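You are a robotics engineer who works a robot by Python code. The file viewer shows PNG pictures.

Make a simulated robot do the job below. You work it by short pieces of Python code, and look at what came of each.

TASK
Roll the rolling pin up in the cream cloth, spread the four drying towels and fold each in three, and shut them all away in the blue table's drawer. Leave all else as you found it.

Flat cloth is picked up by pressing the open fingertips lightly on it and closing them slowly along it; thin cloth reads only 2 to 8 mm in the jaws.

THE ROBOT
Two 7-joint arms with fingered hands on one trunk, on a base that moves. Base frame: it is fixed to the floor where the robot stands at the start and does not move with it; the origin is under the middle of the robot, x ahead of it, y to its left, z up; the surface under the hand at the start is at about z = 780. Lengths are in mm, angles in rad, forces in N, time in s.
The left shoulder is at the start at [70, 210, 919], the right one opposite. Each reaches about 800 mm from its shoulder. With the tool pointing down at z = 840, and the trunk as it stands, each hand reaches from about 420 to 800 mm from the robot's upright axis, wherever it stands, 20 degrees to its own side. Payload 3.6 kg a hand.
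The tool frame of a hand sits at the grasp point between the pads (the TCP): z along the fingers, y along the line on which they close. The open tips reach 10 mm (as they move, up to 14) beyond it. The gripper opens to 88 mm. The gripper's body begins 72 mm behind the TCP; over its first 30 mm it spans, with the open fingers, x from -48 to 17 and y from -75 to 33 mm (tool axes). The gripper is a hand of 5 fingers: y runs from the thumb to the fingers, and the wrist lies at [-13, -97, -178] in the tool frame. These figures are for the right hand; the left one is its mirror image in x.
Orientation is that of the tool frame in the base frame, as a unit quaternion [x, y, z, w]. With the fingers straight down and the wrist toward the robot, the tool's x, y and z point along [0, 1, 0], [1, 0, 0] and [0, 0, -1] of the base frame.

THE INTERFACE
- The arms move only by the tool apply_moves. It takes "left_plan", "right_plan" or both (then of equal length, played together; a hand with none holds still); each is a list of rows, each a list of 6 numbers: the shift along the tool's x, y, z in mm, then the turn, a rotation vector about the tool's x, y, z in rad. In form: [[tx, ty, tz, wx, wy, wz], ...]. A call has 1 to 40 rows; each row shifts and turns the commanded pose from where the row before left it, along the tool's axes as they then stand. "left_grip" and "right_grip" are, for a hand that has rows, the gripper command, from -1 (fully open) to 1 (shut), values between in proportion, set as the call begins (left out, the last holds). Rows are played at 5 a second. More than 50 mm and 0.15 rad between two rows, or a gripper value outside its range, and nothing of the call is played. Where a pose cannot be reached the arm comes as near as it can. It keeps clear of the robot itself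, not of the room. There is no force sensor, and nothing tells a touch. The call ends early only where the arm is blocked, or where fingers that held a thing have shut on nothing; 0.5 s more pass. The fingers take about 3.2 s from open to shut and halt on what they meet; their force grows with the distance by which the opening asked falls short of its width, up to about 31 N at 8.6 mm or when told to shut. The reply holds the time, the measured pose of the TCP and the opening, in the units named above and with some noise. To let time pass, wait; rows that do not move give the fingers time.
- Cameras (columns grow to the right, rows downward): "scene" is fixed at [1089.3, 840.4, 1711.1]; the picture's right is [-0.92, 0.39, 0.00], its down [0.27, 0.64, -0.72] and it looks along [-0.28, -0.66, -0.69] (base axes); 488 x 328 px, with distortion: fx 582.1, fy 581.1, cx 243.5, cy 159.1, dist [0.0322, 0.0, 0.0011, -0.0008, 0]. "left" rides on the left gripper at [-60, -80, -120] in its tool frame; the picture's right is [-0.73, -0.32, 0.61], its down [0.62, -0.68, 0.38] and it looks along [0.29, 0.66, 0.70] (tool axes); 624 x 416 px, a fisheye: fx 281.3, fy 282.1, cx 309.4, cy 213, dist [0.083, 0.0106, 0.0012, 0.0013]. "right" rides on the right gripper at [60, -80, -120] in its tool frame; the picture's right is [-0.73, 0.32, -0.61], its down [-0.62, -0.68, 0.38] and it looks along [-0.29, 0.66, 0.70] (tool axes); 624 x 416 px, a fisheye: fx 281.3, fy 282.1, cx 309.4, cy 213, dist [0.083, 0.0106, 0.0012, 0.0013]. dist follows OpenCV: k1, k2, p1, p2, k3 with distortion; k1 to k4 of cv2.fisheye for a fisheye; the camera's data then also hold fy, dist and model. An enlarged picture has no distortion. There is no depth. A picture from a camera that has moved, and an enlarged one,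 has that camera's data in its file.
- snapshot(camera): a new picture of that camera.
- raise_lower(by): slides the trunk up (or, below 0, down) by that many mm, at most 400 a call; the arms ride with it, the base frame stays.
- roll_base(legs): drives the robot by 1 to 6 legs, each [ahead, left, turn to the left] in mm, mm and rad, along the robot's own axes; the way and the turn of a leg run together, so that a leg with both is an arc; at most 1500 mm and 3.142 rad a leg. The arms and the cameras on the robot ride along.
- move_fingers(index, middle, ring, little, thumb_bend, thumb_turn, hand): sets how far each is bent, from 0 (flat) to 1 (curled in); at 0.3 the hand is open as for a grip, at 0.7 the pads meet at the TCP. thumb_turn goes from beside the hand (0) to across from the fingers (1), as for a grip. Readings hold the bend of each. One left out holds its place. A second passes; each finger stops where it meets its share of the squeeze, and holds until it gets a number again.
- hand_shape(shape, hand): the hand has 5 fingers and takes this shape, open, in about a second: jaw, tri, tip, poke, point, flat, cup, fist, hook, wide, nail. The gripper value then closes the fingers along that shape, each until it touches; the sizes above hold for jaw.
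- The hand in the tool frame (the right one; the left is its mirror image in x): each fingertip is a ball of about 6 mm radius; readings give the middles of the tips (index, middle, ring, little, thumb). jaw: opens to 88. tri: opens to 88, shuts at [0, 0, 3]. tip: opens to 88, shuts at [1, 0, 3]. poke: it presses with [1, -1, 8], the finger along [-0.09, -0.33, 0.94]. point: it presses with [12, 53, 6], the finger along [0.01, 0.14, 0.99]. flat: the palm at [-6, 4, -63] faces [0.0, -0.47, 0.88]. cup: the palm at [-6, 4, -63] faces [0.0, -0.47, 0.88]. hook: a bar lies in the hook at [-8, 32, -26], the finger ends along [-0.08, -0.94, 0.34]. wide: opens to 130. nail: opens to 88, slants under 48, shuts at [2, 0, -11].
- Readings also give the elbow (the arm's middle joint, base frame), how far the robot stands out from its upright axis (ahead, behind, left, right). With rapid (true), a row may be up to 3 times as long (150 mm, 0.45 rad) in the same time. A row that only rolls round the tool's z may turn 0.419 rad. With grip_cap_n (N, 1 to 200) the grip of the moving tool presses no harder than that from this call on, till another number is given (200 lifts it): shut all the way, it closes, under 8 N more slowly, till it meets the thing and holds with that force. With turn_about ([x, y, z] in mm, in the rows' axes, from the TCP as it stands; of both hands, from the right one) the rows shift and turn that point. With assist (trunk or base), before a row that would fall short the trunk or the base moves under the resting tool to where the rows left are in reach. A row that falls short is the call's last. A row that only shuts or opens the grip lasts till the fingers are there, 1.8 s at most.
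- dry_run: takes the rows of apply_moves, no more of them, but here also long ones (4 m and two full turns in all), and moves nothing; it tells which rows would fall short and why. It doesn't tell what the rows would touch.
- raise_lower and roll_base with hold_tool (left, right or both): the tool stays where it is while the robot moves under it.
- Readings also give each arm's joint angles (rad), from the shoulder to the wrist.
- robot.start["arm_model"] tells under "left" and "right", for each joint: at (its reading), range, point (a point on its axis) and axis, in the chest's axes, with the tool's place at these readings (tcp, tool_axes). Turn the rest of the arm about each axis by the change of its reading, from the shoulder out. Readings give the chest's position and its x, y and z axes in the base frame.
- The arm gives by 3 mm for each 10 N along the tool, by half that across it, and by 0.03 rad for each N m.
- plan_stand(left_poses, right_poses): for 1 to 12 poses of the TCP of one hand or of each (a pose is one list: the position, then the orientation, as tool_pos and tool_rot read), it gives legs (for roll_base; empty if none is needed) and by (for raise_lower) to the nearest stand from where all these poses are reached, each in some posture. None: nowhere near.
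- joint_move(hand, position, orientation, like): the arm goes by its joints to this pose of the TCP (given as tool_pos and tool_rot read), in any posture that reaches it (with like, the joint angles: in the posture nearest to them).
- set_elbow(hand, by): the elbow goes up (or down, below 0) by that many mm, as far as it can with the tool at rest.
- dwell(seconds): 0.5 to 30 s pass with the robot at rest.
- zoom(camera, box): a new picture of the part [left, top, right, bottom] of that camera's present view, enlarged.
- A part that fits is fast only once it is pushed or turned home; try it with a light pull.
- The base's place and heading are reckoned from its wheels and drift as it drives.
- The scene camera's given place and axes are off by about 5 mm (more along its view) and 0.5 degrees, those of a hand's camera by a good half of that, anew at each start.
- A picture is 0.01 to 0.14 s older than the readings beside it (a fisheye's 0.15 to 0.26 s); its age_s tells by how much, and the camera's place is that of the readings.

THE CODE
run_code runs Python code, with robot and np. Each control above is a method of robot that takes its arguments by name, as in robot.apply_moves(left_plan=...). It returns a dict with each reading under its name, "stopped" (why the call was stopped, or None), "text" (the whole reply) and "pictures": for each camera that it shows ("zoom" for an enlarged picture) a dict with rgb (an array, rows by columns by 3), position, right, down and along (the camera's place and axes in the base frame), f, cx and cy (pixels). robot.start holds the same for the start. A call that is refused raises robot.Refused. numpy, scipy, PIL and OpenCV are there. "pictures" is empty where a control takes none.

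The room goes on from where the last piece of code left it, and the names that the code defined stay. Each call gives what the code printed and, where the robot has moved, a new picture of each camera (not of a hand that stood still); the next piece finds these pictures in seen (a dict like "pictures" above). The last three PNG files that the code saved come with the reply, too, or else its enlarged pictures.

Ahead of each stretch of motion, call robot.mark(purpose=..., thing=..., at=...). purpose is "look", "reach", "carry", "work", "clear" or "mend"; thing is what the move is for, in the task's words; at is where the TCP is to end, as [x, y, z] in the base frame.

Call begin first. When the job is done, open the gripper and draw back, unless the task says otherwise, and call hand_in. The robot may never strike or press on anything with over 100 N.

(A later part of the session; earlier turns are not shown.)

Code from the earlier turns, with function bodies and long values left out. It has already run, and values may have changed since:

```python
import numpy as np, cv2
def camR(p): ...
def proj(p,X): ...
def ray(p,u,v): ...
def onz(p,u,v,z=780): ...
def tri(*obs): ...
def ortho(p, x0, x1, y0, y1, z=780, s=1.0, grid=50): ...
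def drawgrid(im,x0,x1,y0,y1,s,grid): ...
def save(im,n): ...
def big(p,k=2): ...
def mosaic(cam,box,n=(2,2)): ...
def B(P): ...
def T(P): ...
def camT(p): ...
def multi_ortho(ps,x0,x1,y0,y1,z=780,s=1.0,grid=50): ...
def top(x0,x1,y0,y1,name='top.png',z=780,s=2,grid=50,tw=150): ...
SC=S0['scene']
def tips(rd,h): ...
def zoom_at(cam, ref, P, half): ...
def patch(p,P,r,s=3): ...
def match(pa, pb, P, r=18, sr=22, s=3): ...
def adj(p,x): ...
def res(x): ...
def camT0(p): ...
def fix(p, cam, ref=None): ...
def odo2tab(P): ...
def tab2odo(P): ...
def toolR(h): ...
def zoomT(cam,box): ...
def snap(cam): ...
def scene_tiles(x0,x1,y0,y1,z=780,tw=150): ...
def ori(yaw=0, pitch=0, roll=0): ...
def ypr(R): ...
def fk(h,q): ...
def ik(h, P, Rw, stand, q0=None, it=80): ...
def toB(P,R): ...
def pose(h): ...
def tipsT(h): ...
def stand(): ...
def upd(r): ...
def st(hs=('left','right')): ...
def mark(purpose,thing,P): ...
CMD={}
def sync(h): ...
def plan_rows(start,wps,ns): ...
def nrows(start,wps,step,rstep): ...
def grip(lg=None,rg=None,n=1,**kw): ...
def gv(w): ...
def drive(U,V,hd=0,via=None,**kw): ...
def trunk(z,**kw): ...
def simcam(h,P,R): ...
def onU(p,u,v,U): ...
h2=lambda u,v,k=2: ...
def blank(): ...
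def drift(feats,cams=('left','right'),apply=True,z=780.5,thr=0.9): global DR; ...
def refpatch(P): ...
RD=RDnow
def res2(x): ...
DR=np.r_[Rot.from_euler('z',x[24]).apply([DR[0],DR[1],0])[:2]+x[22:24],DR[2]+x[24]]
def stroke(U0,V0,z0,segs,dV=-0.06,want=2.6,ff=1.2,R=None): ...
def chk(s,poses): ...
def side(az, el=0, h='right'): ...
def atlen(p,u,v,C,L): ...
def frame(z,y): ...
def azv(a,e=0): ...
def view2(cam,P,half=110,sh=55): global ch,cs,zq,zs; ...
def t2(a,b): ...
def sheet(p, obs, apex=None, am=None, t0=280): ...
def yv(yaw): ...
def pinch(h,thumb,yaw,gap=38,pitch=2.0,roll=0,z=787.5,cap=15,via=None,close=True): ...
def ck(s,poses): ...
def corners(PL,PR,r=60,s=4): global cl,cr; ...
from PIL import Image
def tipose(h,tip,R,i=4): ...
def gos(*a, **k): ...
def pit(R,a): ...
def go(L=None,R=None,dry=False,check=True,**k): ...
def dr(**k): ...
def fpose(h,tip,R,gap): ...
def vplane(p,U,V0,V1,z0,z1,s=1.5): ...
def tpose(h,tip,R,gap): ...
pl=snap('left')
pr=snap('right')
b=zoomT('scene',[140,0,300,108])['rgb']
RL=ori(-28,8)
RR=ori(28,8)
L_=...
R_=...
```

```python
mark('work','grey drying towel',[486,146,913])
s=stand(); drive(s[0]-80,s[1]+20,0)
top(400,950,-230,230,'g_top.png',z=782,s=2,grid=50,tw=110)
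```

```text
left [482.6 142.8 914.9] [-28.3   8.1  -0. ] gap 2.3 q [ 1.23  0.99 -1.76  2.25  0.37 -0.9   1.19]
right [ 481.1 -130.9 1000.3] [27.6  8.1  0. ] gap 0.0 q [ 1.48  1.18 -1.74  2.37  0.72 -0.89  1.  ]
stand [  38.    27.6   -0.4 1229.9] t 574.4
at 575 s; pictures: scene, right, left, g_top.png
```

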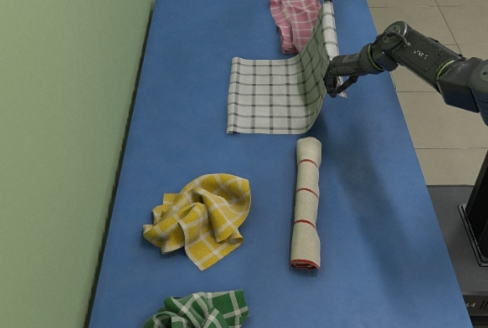

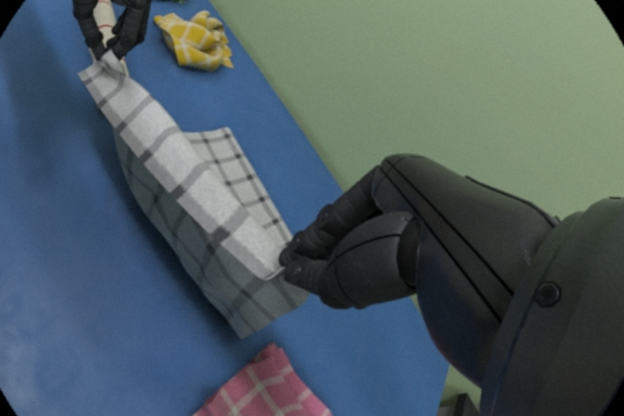

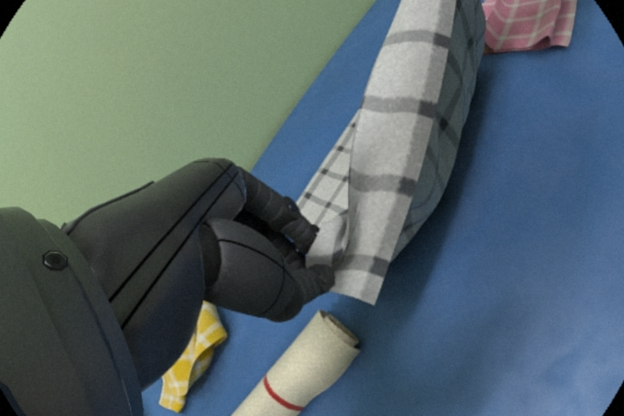

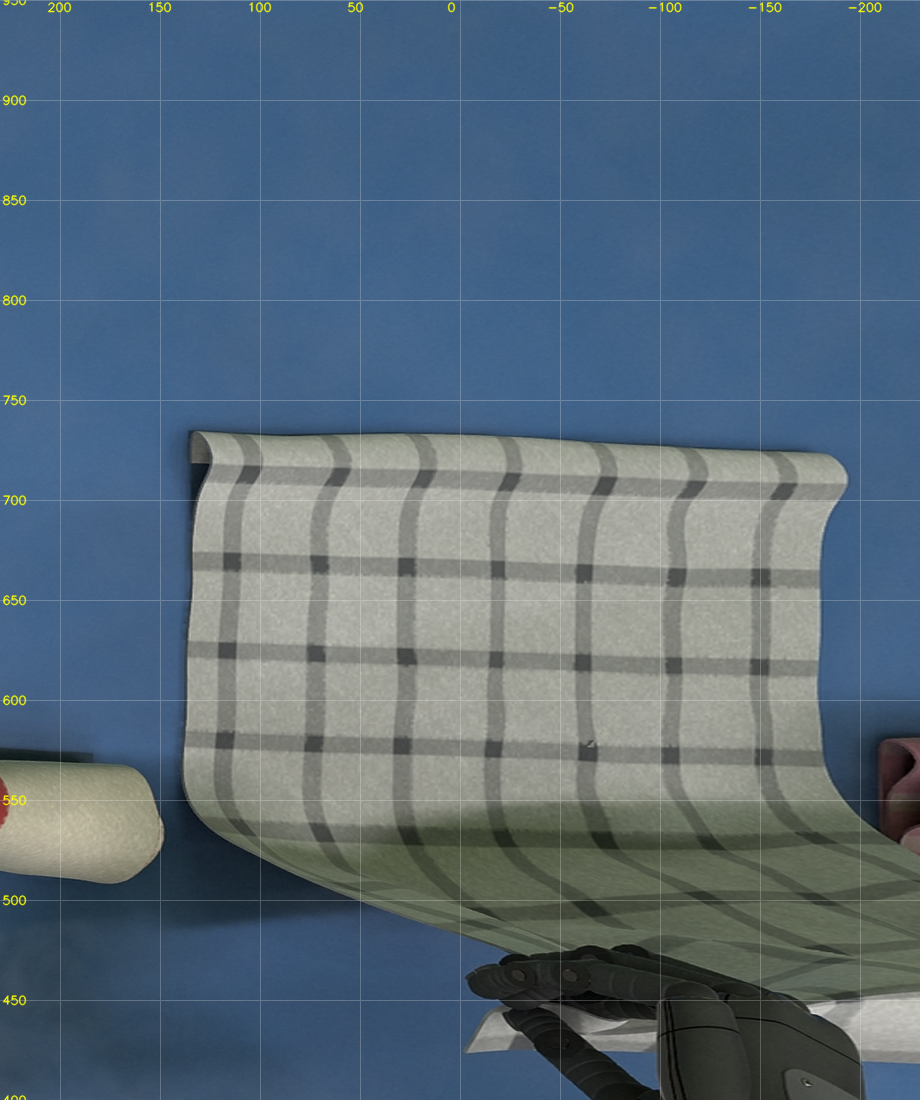

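```python
mark('work','grey drying towel',[415,135,800])
trunk(1290,hold_tool='both')
L_=[([440,138,868],ori(-28,2)),([416,136,842],ori(-28,-5)),([416,135,799],ori(-28,-8))]
R_=[([400,-138,915],ori(28,2)),([338,-146,850],ori(28,-5)),([335,-148,799],ori(28,-8))]
gos(L=L_,R=R_,ns=[4,4,3])
top(280,800,-230,230,'g_top.png',z=782,s=2,grid=50,tw=110)
pl=snap('left'); pr=snap('right')
save(np.hstack([ortho(pl,280,500,-210,180,782,1.7,20),ortho(pr,280,500,-210,180,782,1.7,20)]),'o1.png')
```

```text
left [414.4 134.2 799.5] [-27.9  -8.2  -0.1] err [-1.6 -0.8  0.5] gap 2.3
right [ 334.6 -146.5  799.8] [28.1 -7.7  0.2] err [-0.4  1.5  0.8] gap 0.0
at 579 s; pictures: scene, right, left, g_top.png, o1.png
```

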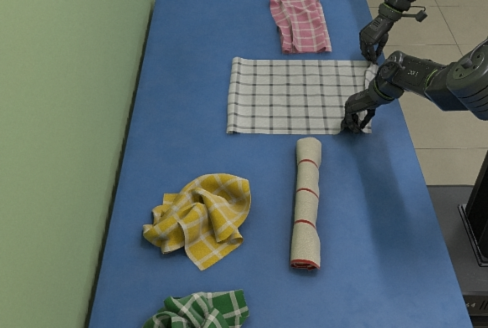

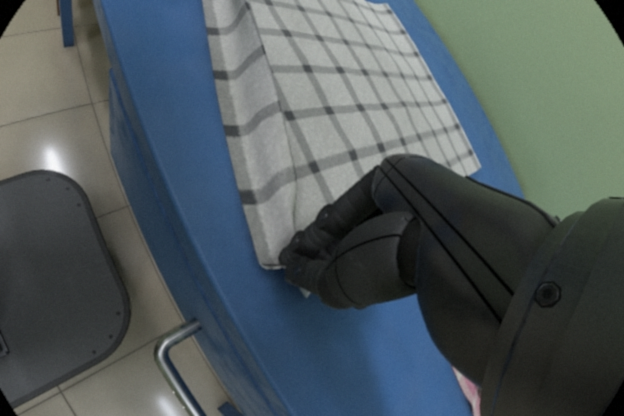

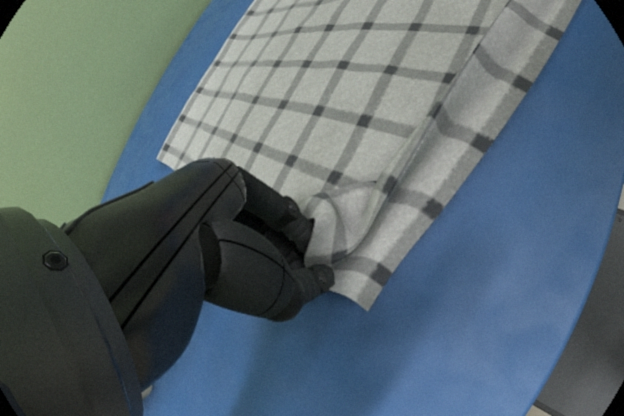

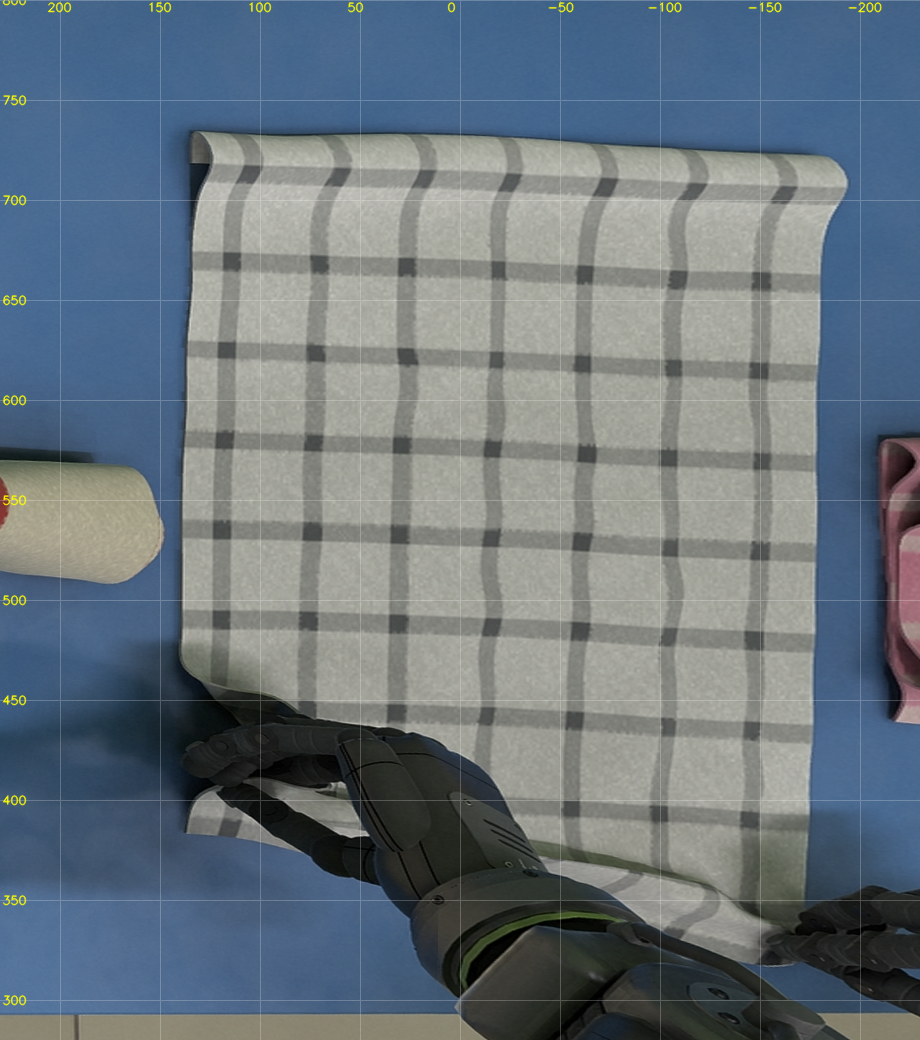

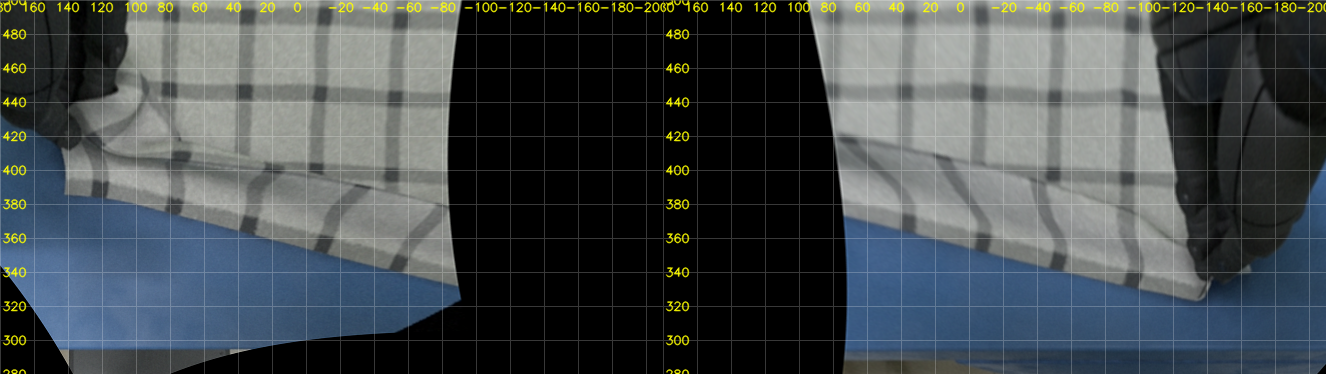

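```python
mark('work','grey drying towel',[352,118,800])
RL=ori(-25,18)
W=[tpose('left',(404,139,799),ori(-28,2),20),tpose('left',(396,131,798),RL,60),tpose('left',(395,130,785.8),RL,60),tpose('left',(320,131,785.8),RL,60)]
Wr=[([336,-147,800],ori(28,-4)),([338,-148,806],ori(28,0)),([340,-148,820],ori(28,2)),([345,-145,825],ori(28,2))]
print(dr(L=W,R=Wr))
gos(L=W,R=Wr,lg=gv(60),rg=gv(40),ns=[3,5,2,5],grip_cap_n=200)
top(280,800,-230,230,'g_top.png',z=782,s=2,grid=50,tw=110)
pl=snap('left'); pr=snap('right')
save(np.hstack([ortho(pl,270,450,-30,180,782,3,20),ortho(pr,270,450,-210,0,782,3,20)]),'o1.png')
```

```text
every row is in reach
left [350.1 116.8 801. ] [-24.8  17.7   0. ] err [-0.2 -0.1  1.6] gap 59.8
right [ 345.  -144.9  826.4] [28.   2.2  0.2] err [-0.   0.1  1.4] gap 40.2
at 583 s; pictures: scene, right, left, g_top.png, o1.png
```

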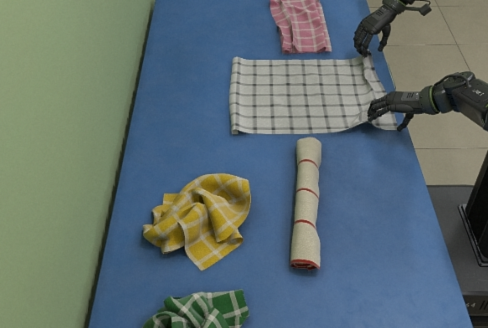

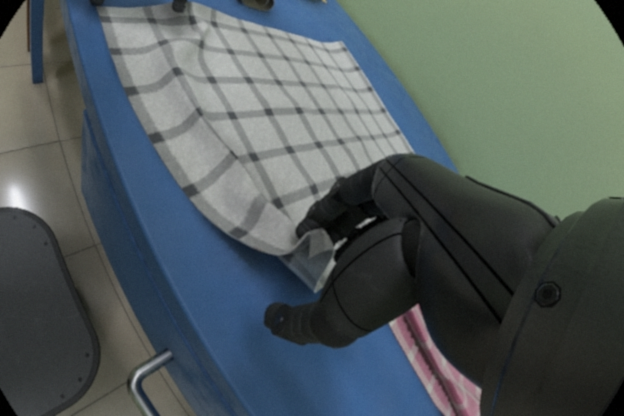

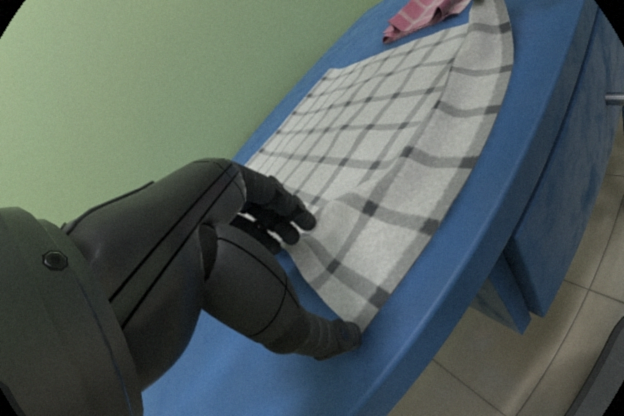

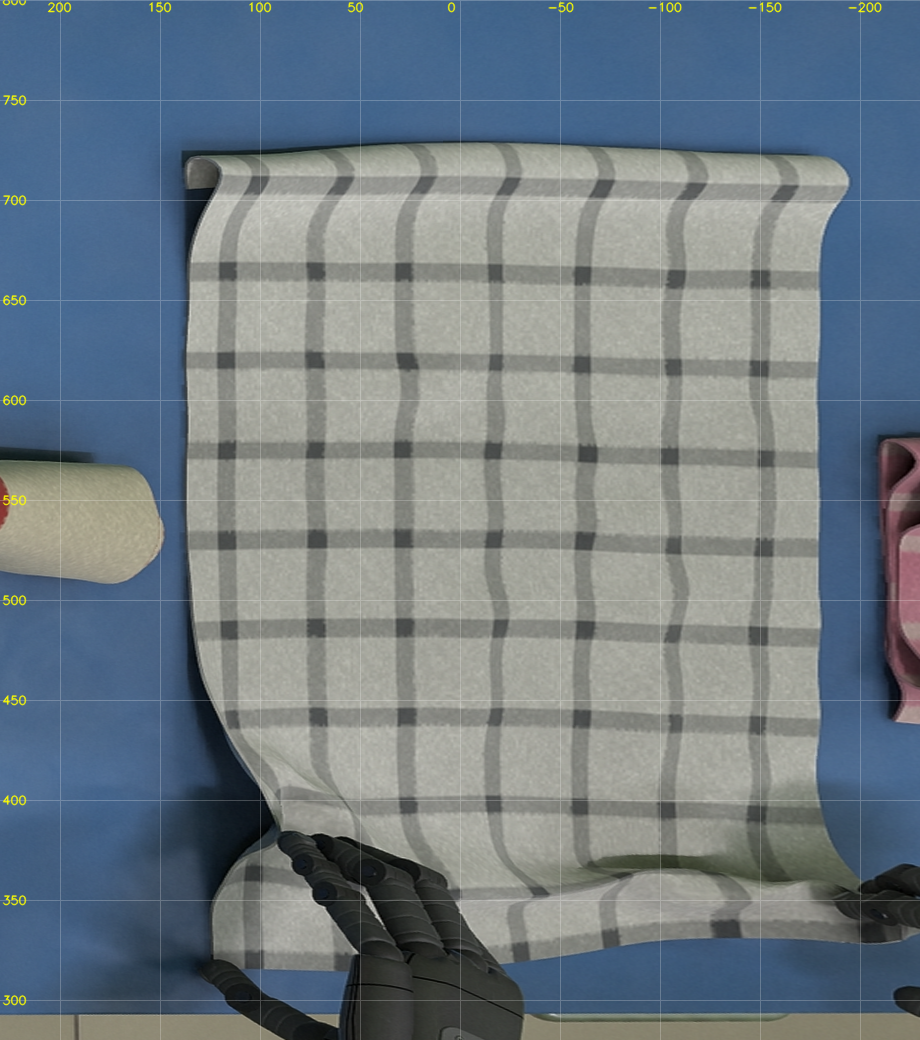

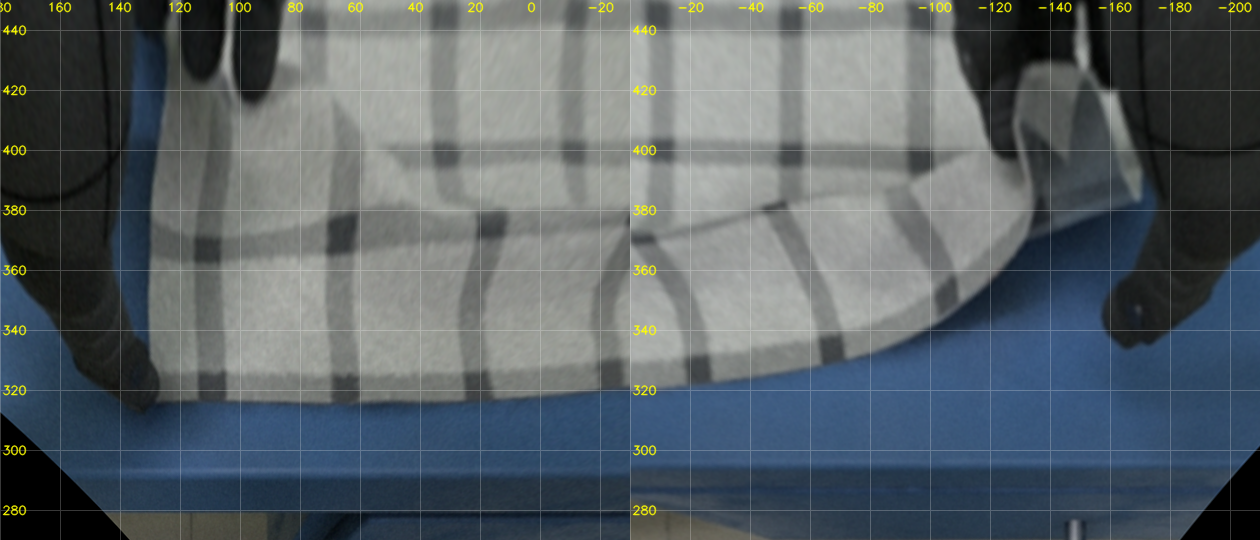

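```python
a=zoomT('right',[220,150,400,330])['rgb']; pl=snap('left'); b=zoom_at('left',pl,pose('right')[0]+[15,0,-10],60)['rgb']; save(np.hstack([a,b]),'z1.png')
save(zoom_at('scene',fix(SC,'scene'),pose('right')[0]+[10,0,-15],60)['rgb'],'z3.png')
print(tipsT('right').round(1))
```

```text
[[ 365.5 -128.3  824.3]
 [ 372.2 -140.1  824.2]
 [ 378.8 -152.7  827.3]
 [ 386.1 -163.8  837.1]
 [ 321.8 -157.9  822.7]]
at 583 s; pictures: z1.png, z3.png
```

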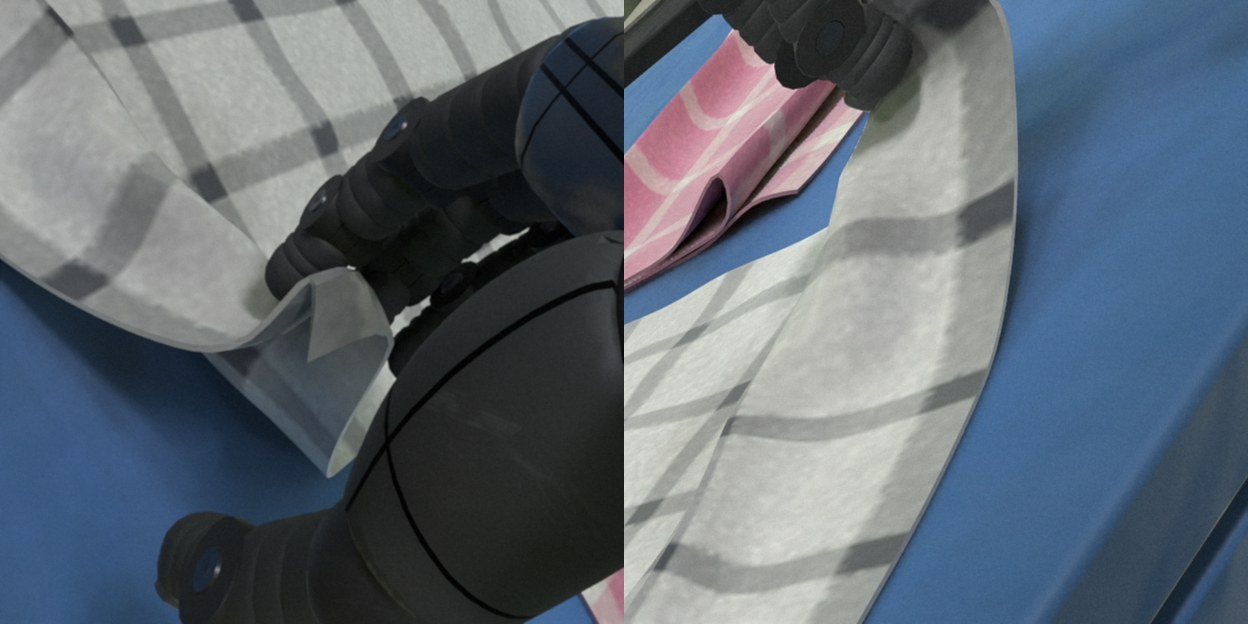

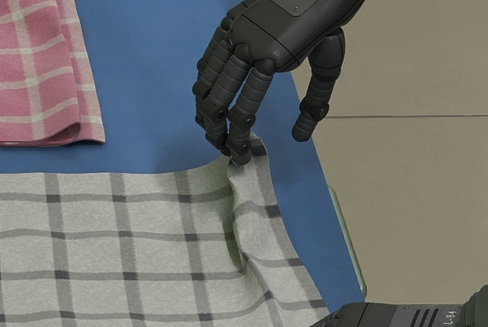

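```python
mark('mend','grey drying towel',[297,-172,800])
print(RD['right_bend'])
gos(R=[([297,-172,800],ori(28,2))],ns=[4])
r=upd(robot.move_fingers(hand='right',index=0.3)); sync('right')
print(RD['right_bend'],tipsT('right').round(1))
a=zoomT('right',[200,130,400,330])['rgb']; b=zoom_at('scene',fix(SC,'scene'),pose('right')[0]+[20,10,-10],60)['rgb']; save(a,'z1.png'); save(b,'z3.png')
```

```text
[0.51, 0.52, 0.52, 0.52, 0.5, 1.0]
right [ 296.9 -171.8  801.5] [28.   2.2  0.2] err [-0.1  0.2  1.5] gap 40.2
[0.31, 0.52, 0.52, 0.52, 0.5, 1.0] [[ 338.2 -144.1  800.9]
 [ 324.2 -166.8  799.3]
 [ 330.7 -179.4  802.4]
 [ 338.  -190.5  812.2]
 [ 273.7 -184.6  797.8]]
at 586 s; pictures: scene, right, z1.png, z3.png
```

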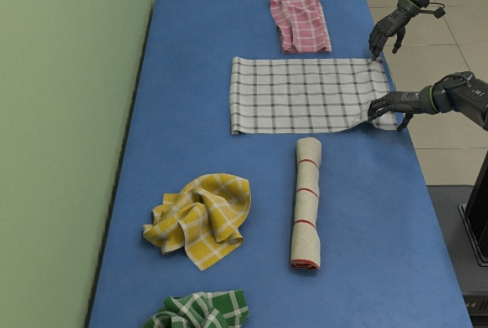

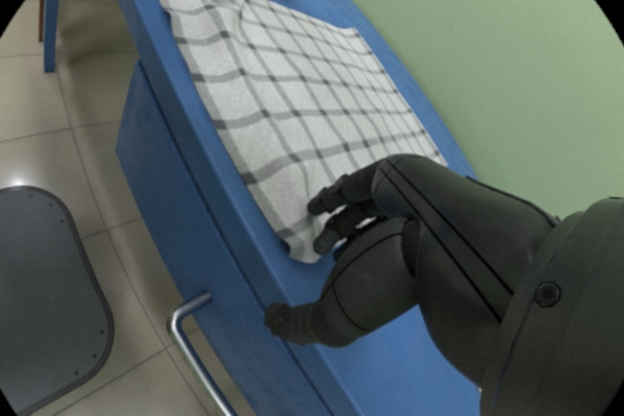

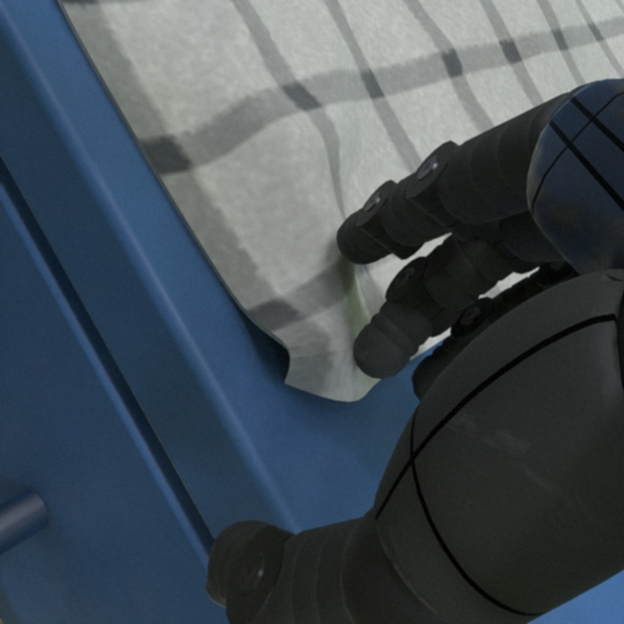

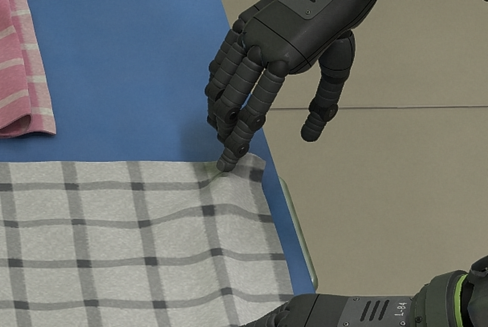

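```python
mark('reach','grey drying towel',[328,112,825])
P1=CMD['left'][0]; P2=CMD['right'][0]
gos(L=[(P1+[0,0,22],CMD['left'][1]),([328,112,828],ori(-12,1))],R=[(P2+[0,0,22],CMD['right'][1]),([320,-160,828],ori(12,1))],lg=gv(38),rg=gv(38),ns=[2,4],hold=3)
top(280,800,-230,230,'g_top.png',z=782,s=2,grid=50,tw=110)
pl=snap('left'); pr=snap('right')
save(np.hstack([ortho(pl,280,410,40,160,782,5,10),ortho(pr,280,410,-205,-85,782,5,10)]),'o1.png')
```

```text
left [327.1 111.6 828.8] [-11.9   1.1  -0.1] err [-0.9 -0.4  0.8] gap 37.7
right [ 320.5 -159.9  827.5] [12.1  0.7 -0.1] err [ 0.5  0.1 -0.5] gap 37.5
at 588 s; pictures: scene, right, left, g_top.png, o1.png
```

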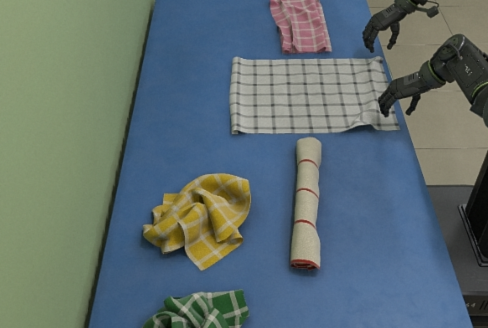

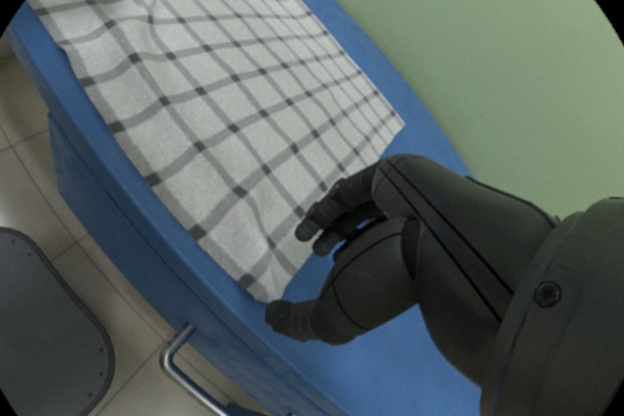

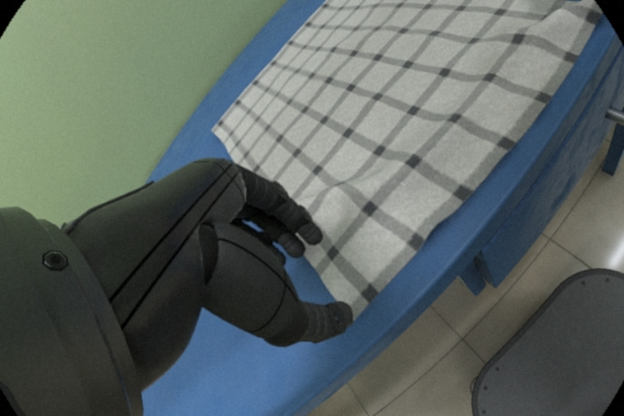

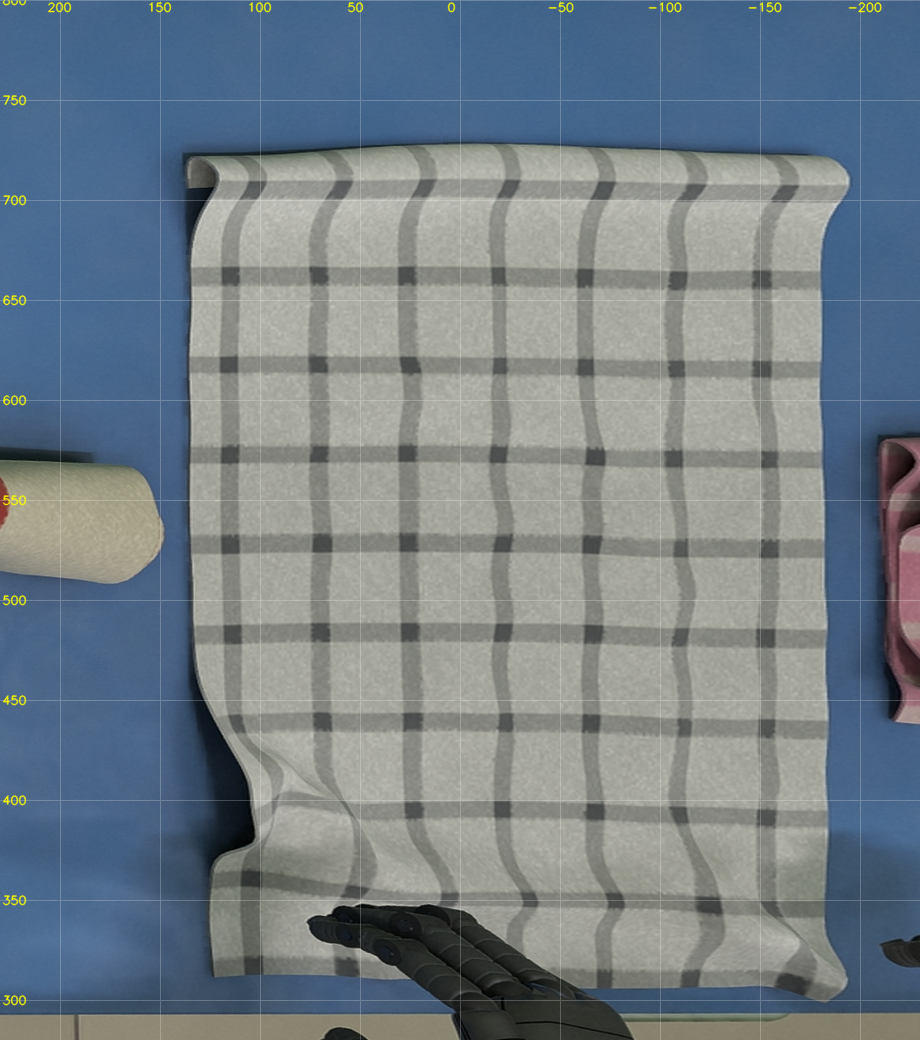

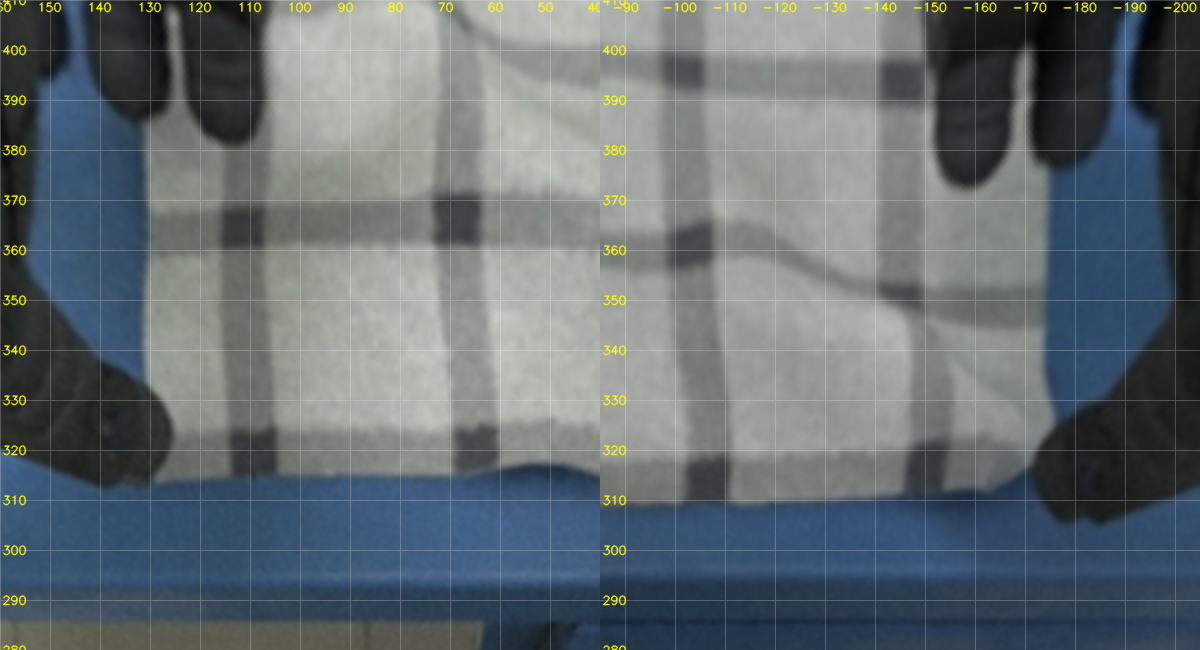

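```python
DR[:2]+=[-1.5,-7]; sync('left'); sync('right')
PL,RL=pinch('left',(302,112),-8,gap=40,pitch=1.0,z=787.6)
PR,RR=pinch('right',(300,-166),8,gap=40,pitch=1.0,z=787.6)
go(L=[(PL+[0,0,10],RL),(PL,RL)],R=[(PR+[0,0,10],RR),(PR,RR)],lg=gv(40),rg=gv(40),ns=[2,2],hold=1)
print(tipsT('left').round(1)[[0,1,4]]);print(tipsT('right').round(1)[[0,1,4]])
gos(L=(PL+[2,0,-1],ori(-8,2.5)),R=(PR+[2,0,-1],ori(8,2.5)),lg=gv(12),rg=gv(12),ns=[5],hold=1,grip_cap_n=12)
print(np.round(RD['left_fingertips'],1)[[0,1,4]]);print(np.round(RD['right_fingertips'],1)[[0,1,4]])
a=zoomT('left',[250,180,430,350])['rgb']; b=zoomT('right',[194,180,374,350])['rgb']; save(np.hstack([a,b]),'z1.png')
save(zoom_at('scene',fix(SC,'scene'),pose('left')[0],50)['rgb'],'z3.png')
```

```text
left [327.9 108.7 790.2] [-7.9  1.  -0. ] err [0.2 0.3 2.6] gap 39.8
right [ 325.5 -162.6  790.2] [ 8.   1.1 -0.1] err [-0.3 -0.2  2.6] gap 39.8
[[352.6  99.7 787.6]
 [355.1 113.8 788.3]
 [301.9 112.4 786.6]]
[[ 350.8 -154.   788. ]
 [ 352.1 -168.   787.2]
 [ 299.8 -167.4  787.6]]
left [330.5 108.8 788.8] [-8.   2.3 -0.1] err [0.7 0.5 2.2] gap 10.6
right [ 327.9 -161.8  789.1] [8.  2.9 0.2] err [0.2 0.6 2.5] gap 10.3
[[-4.5  4.9  2.5]
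 [ 9.7  9.4  1.6]
 [-1.2 -5.8 -0.2]]
[[ 5.2  6.   1.6]
 [-9.9  8.5  1.6]
 [ 0.2 -8.1  0.2]]
at 592 s; pictures: scene, right, left, z1.png, z3.png
```

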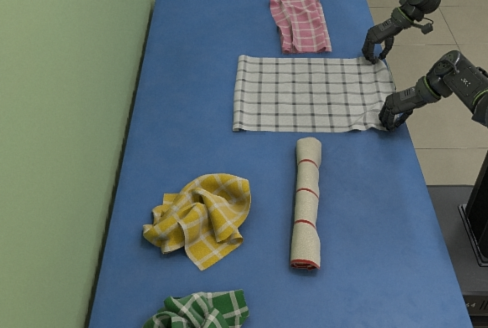

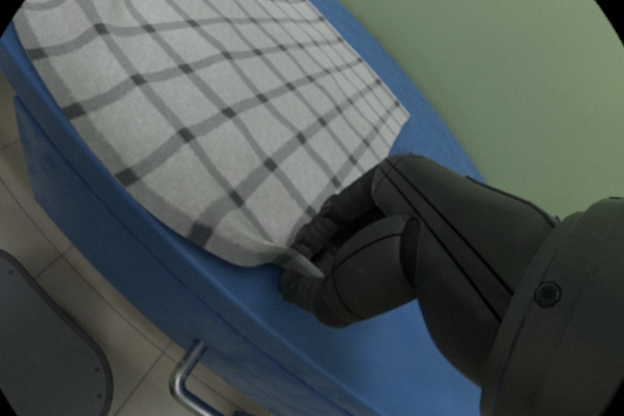

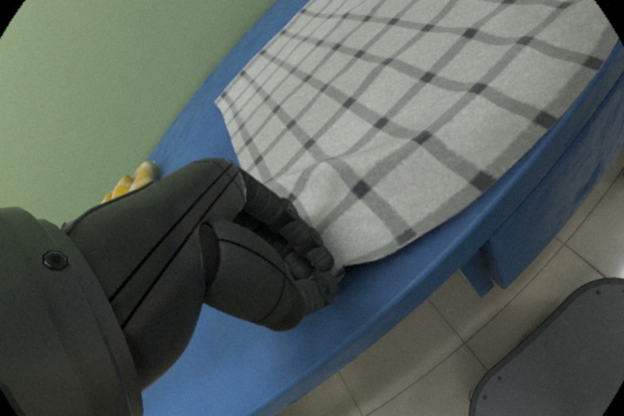

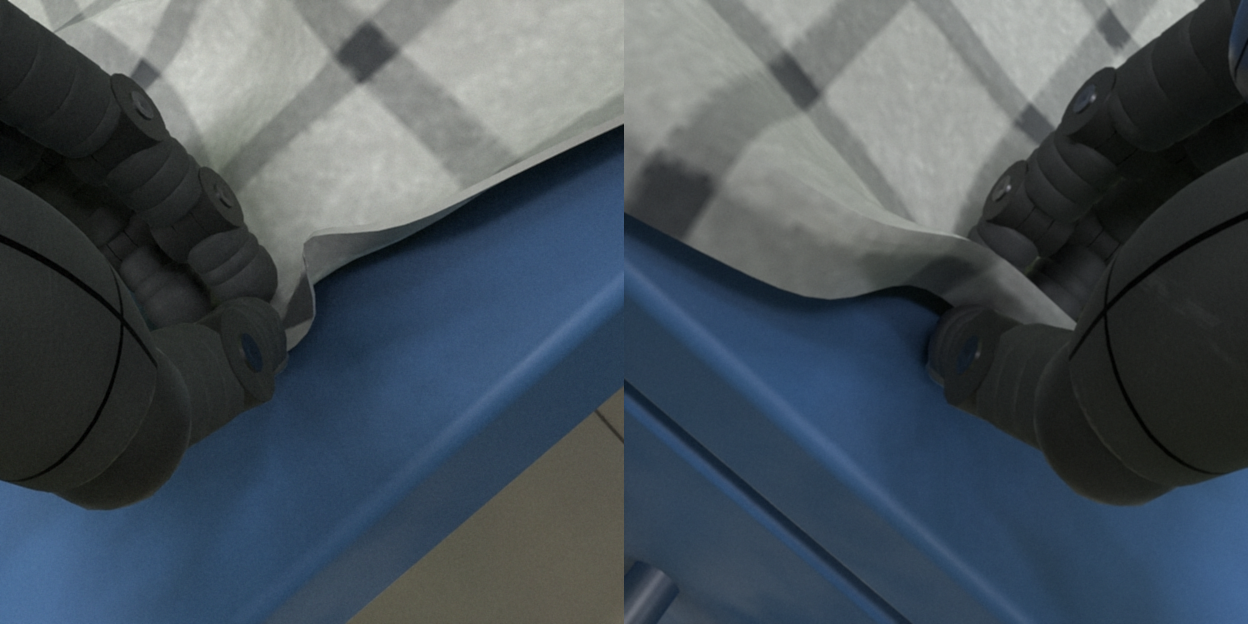

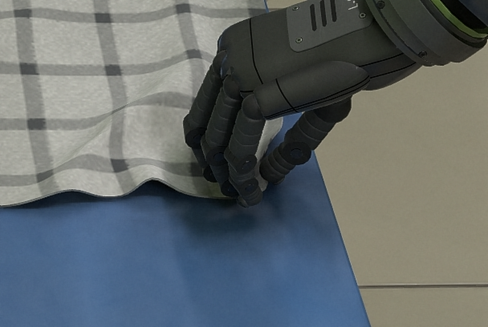

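```python
mark('mend','grey drying towel',[338,108,788])
P1=CMD['left'][0]; cr=CMD['right']
gos(L=[(P1+[0,0,14],RL),([338,108,812],ori(-8,-0.5))],R=[cr,cr],lg=gv(42),rg=1,ns=[2,4],grip_cap_n=12)
pl=snap('left'); save(ortho(pl,280,420,40,160,782,5,10),'o1.png')
save(zoom_at('scene',fix(SC,'scene'),pose('left')[0]+[20,0,-20],50)['rgb'],'z3.png')
```

```text
left [338.4 108.4 811.8] [-8.  -0.5  0. ] err [ 0.4  0.4 -0.2] gap 40.9
right [ 328.7 -162.1  789.8] [8.  2.9 0.2] err [1.  0.3 3.2] gap 4.6
at 593 s; pictures: scene, right, left, o1.png, z3.png
```

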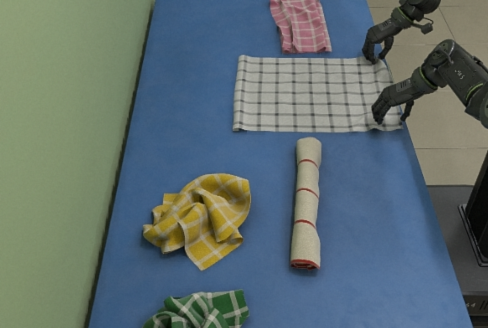

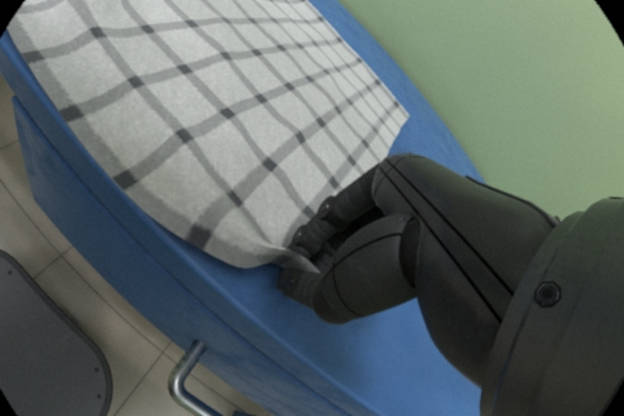

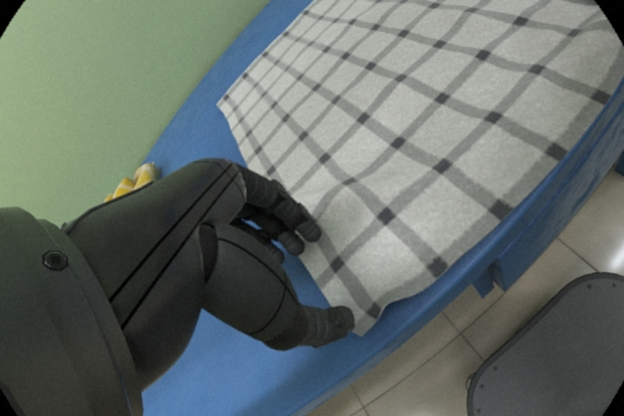

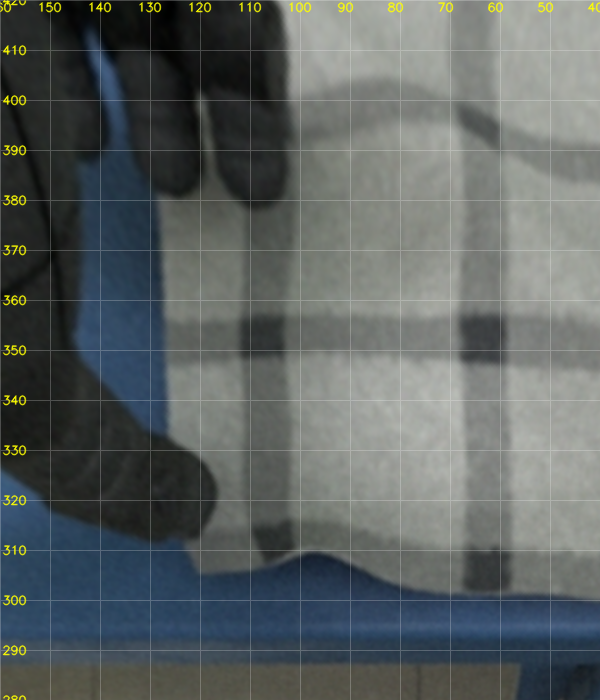

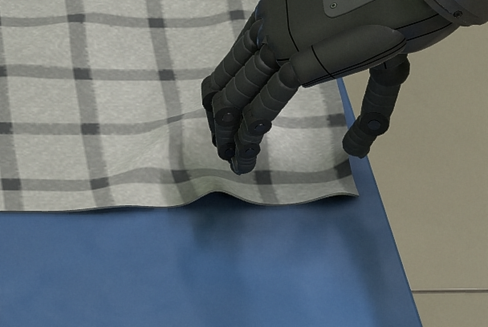

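```python
PL,RL=pinch('left',(295,102),-5,gap=40,pitch=0.0,z=787.8)
go(L=[(PL+[0,0,10],RL),(PL,RL)],lg=gv(40),ns=[2,2],hold=1)
print(tipsT('left').round(1)[[0,1,4]])
gos(L=(PL+[2,0,-1],ori(-5,0.3)),lg=gv(12),ns=[5],hold=1,grip_cap_n=12)
print(np.round(RD['left_fingertips'],1)[[0,1,4]])
a=zoomT('left',[250,180,430,350])['rgb']; save(a,'z1.png')
save(zoom_at('scene',fix(SC,'scene'),pose('left')[0],50)['rgb'],'z3.png')
```

```text
left [322.   99.9 790.2] [-4.9  0.1  0.1] err [1.1 0.2 2.4] gap 40.2
[[347.4  92.6 787.8]
 [347.9 106.9 787.3]
 [295.  102.4 787.6]]
left [323.9  99.9 789.3] [-4.9  0.4 -0.1] err [1.  0.1 2.5] gap 8.5
[[-5.   6.9  1.8]
 [ 9.3  8.1  2.8]
 [-1.4 -2.2  0.2]]
at 597 s; pictures: scene, left, z1.png, z3.png
```

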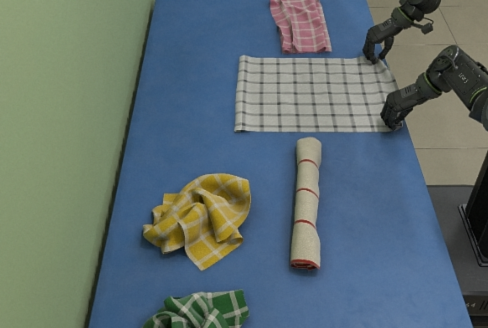

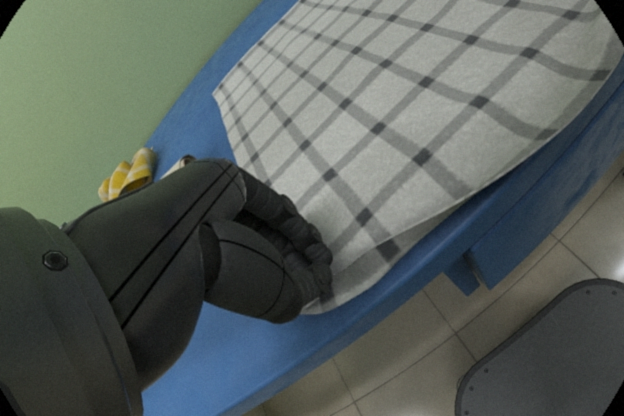

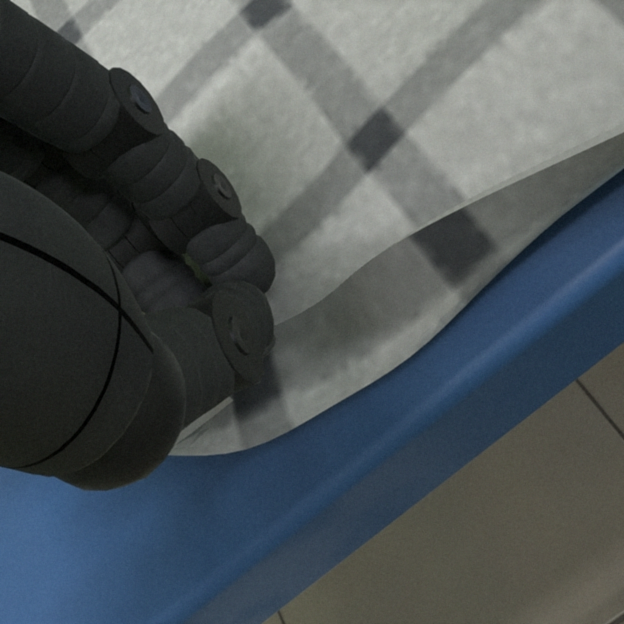

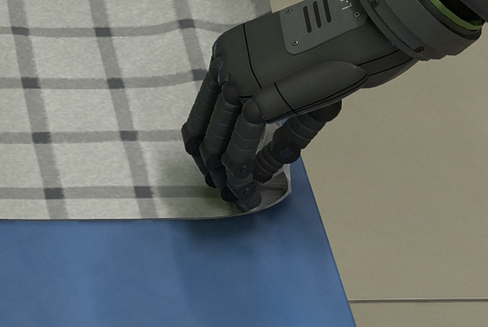

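```python
P1=CMD['left'][0]
RL=ori(-12,24)
gos(L=[(P1+[0,0,14],CMD['left'][1]),tpose('left',(312,110,806),RL,50)],lg=gv(50),ns=[2,5],grip_cap_n=200)
pl=snap('left'); save(ortho(pl,280,420,40,160,782,5,10),'o1.png')
save(zoom_at('scene',fix(SC,'scene'),np.array([335,110,790.]),50)['rgb'],'z3.png')
```

```text
left [339.1 104.9 821.3] [-12.1  23.7  -0.2] err [0.4 0.5 0.3] gap 49.2
at 599 s; pictures: scene, left, o1.png, z3.png
```

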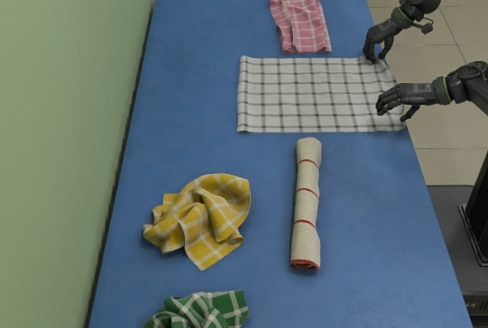

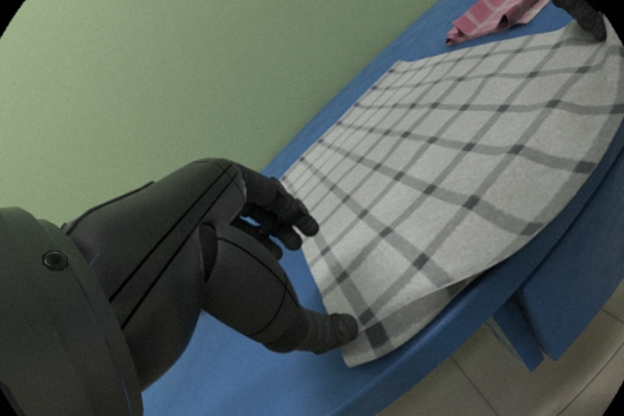

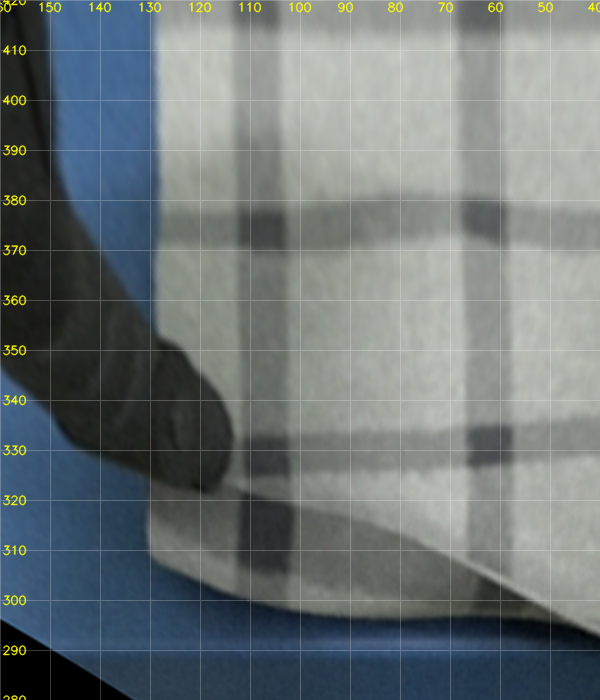

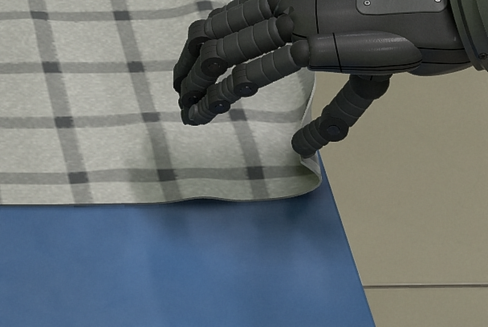

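```python
RL=ori(-6,2); PL=np.array([304,109,792.5])
gos(L=[(PL+[2,0,28],RL),(PL,RL)],lg=gv(40),ns=[4,3])
gos(L=(PL,RL),lg=gv(12),ns=[4],hold=1,grip_cap_n=12)
print(np.round(RD['left_fingertips'],1)[[0,1,4]])
a=zoomT('left',[250,180,430,350])['rgb']; save(a,'z1.png')
save(zoom_at('scene',fix(SC,'scene'),pose('left')[0],40)['rgb'],'z3.png')
```

```text
left [304.9 109.4 792.3] [-6.   1.8  0.1] err [ 0.9  0.4 -0.2] gap 40.0
left [305.3 109.4 792.5] [-6.   1.9  0.2] err [ 1.3  0.4 -0. ] gap 12.0
[[ -5.2  11.8   3.7]
 [  8.9  12.2   3. ]
 [ -0.6 -12.7   3.3]]
at 603 s; pictures: scene, left, z1.png, z3.png
```

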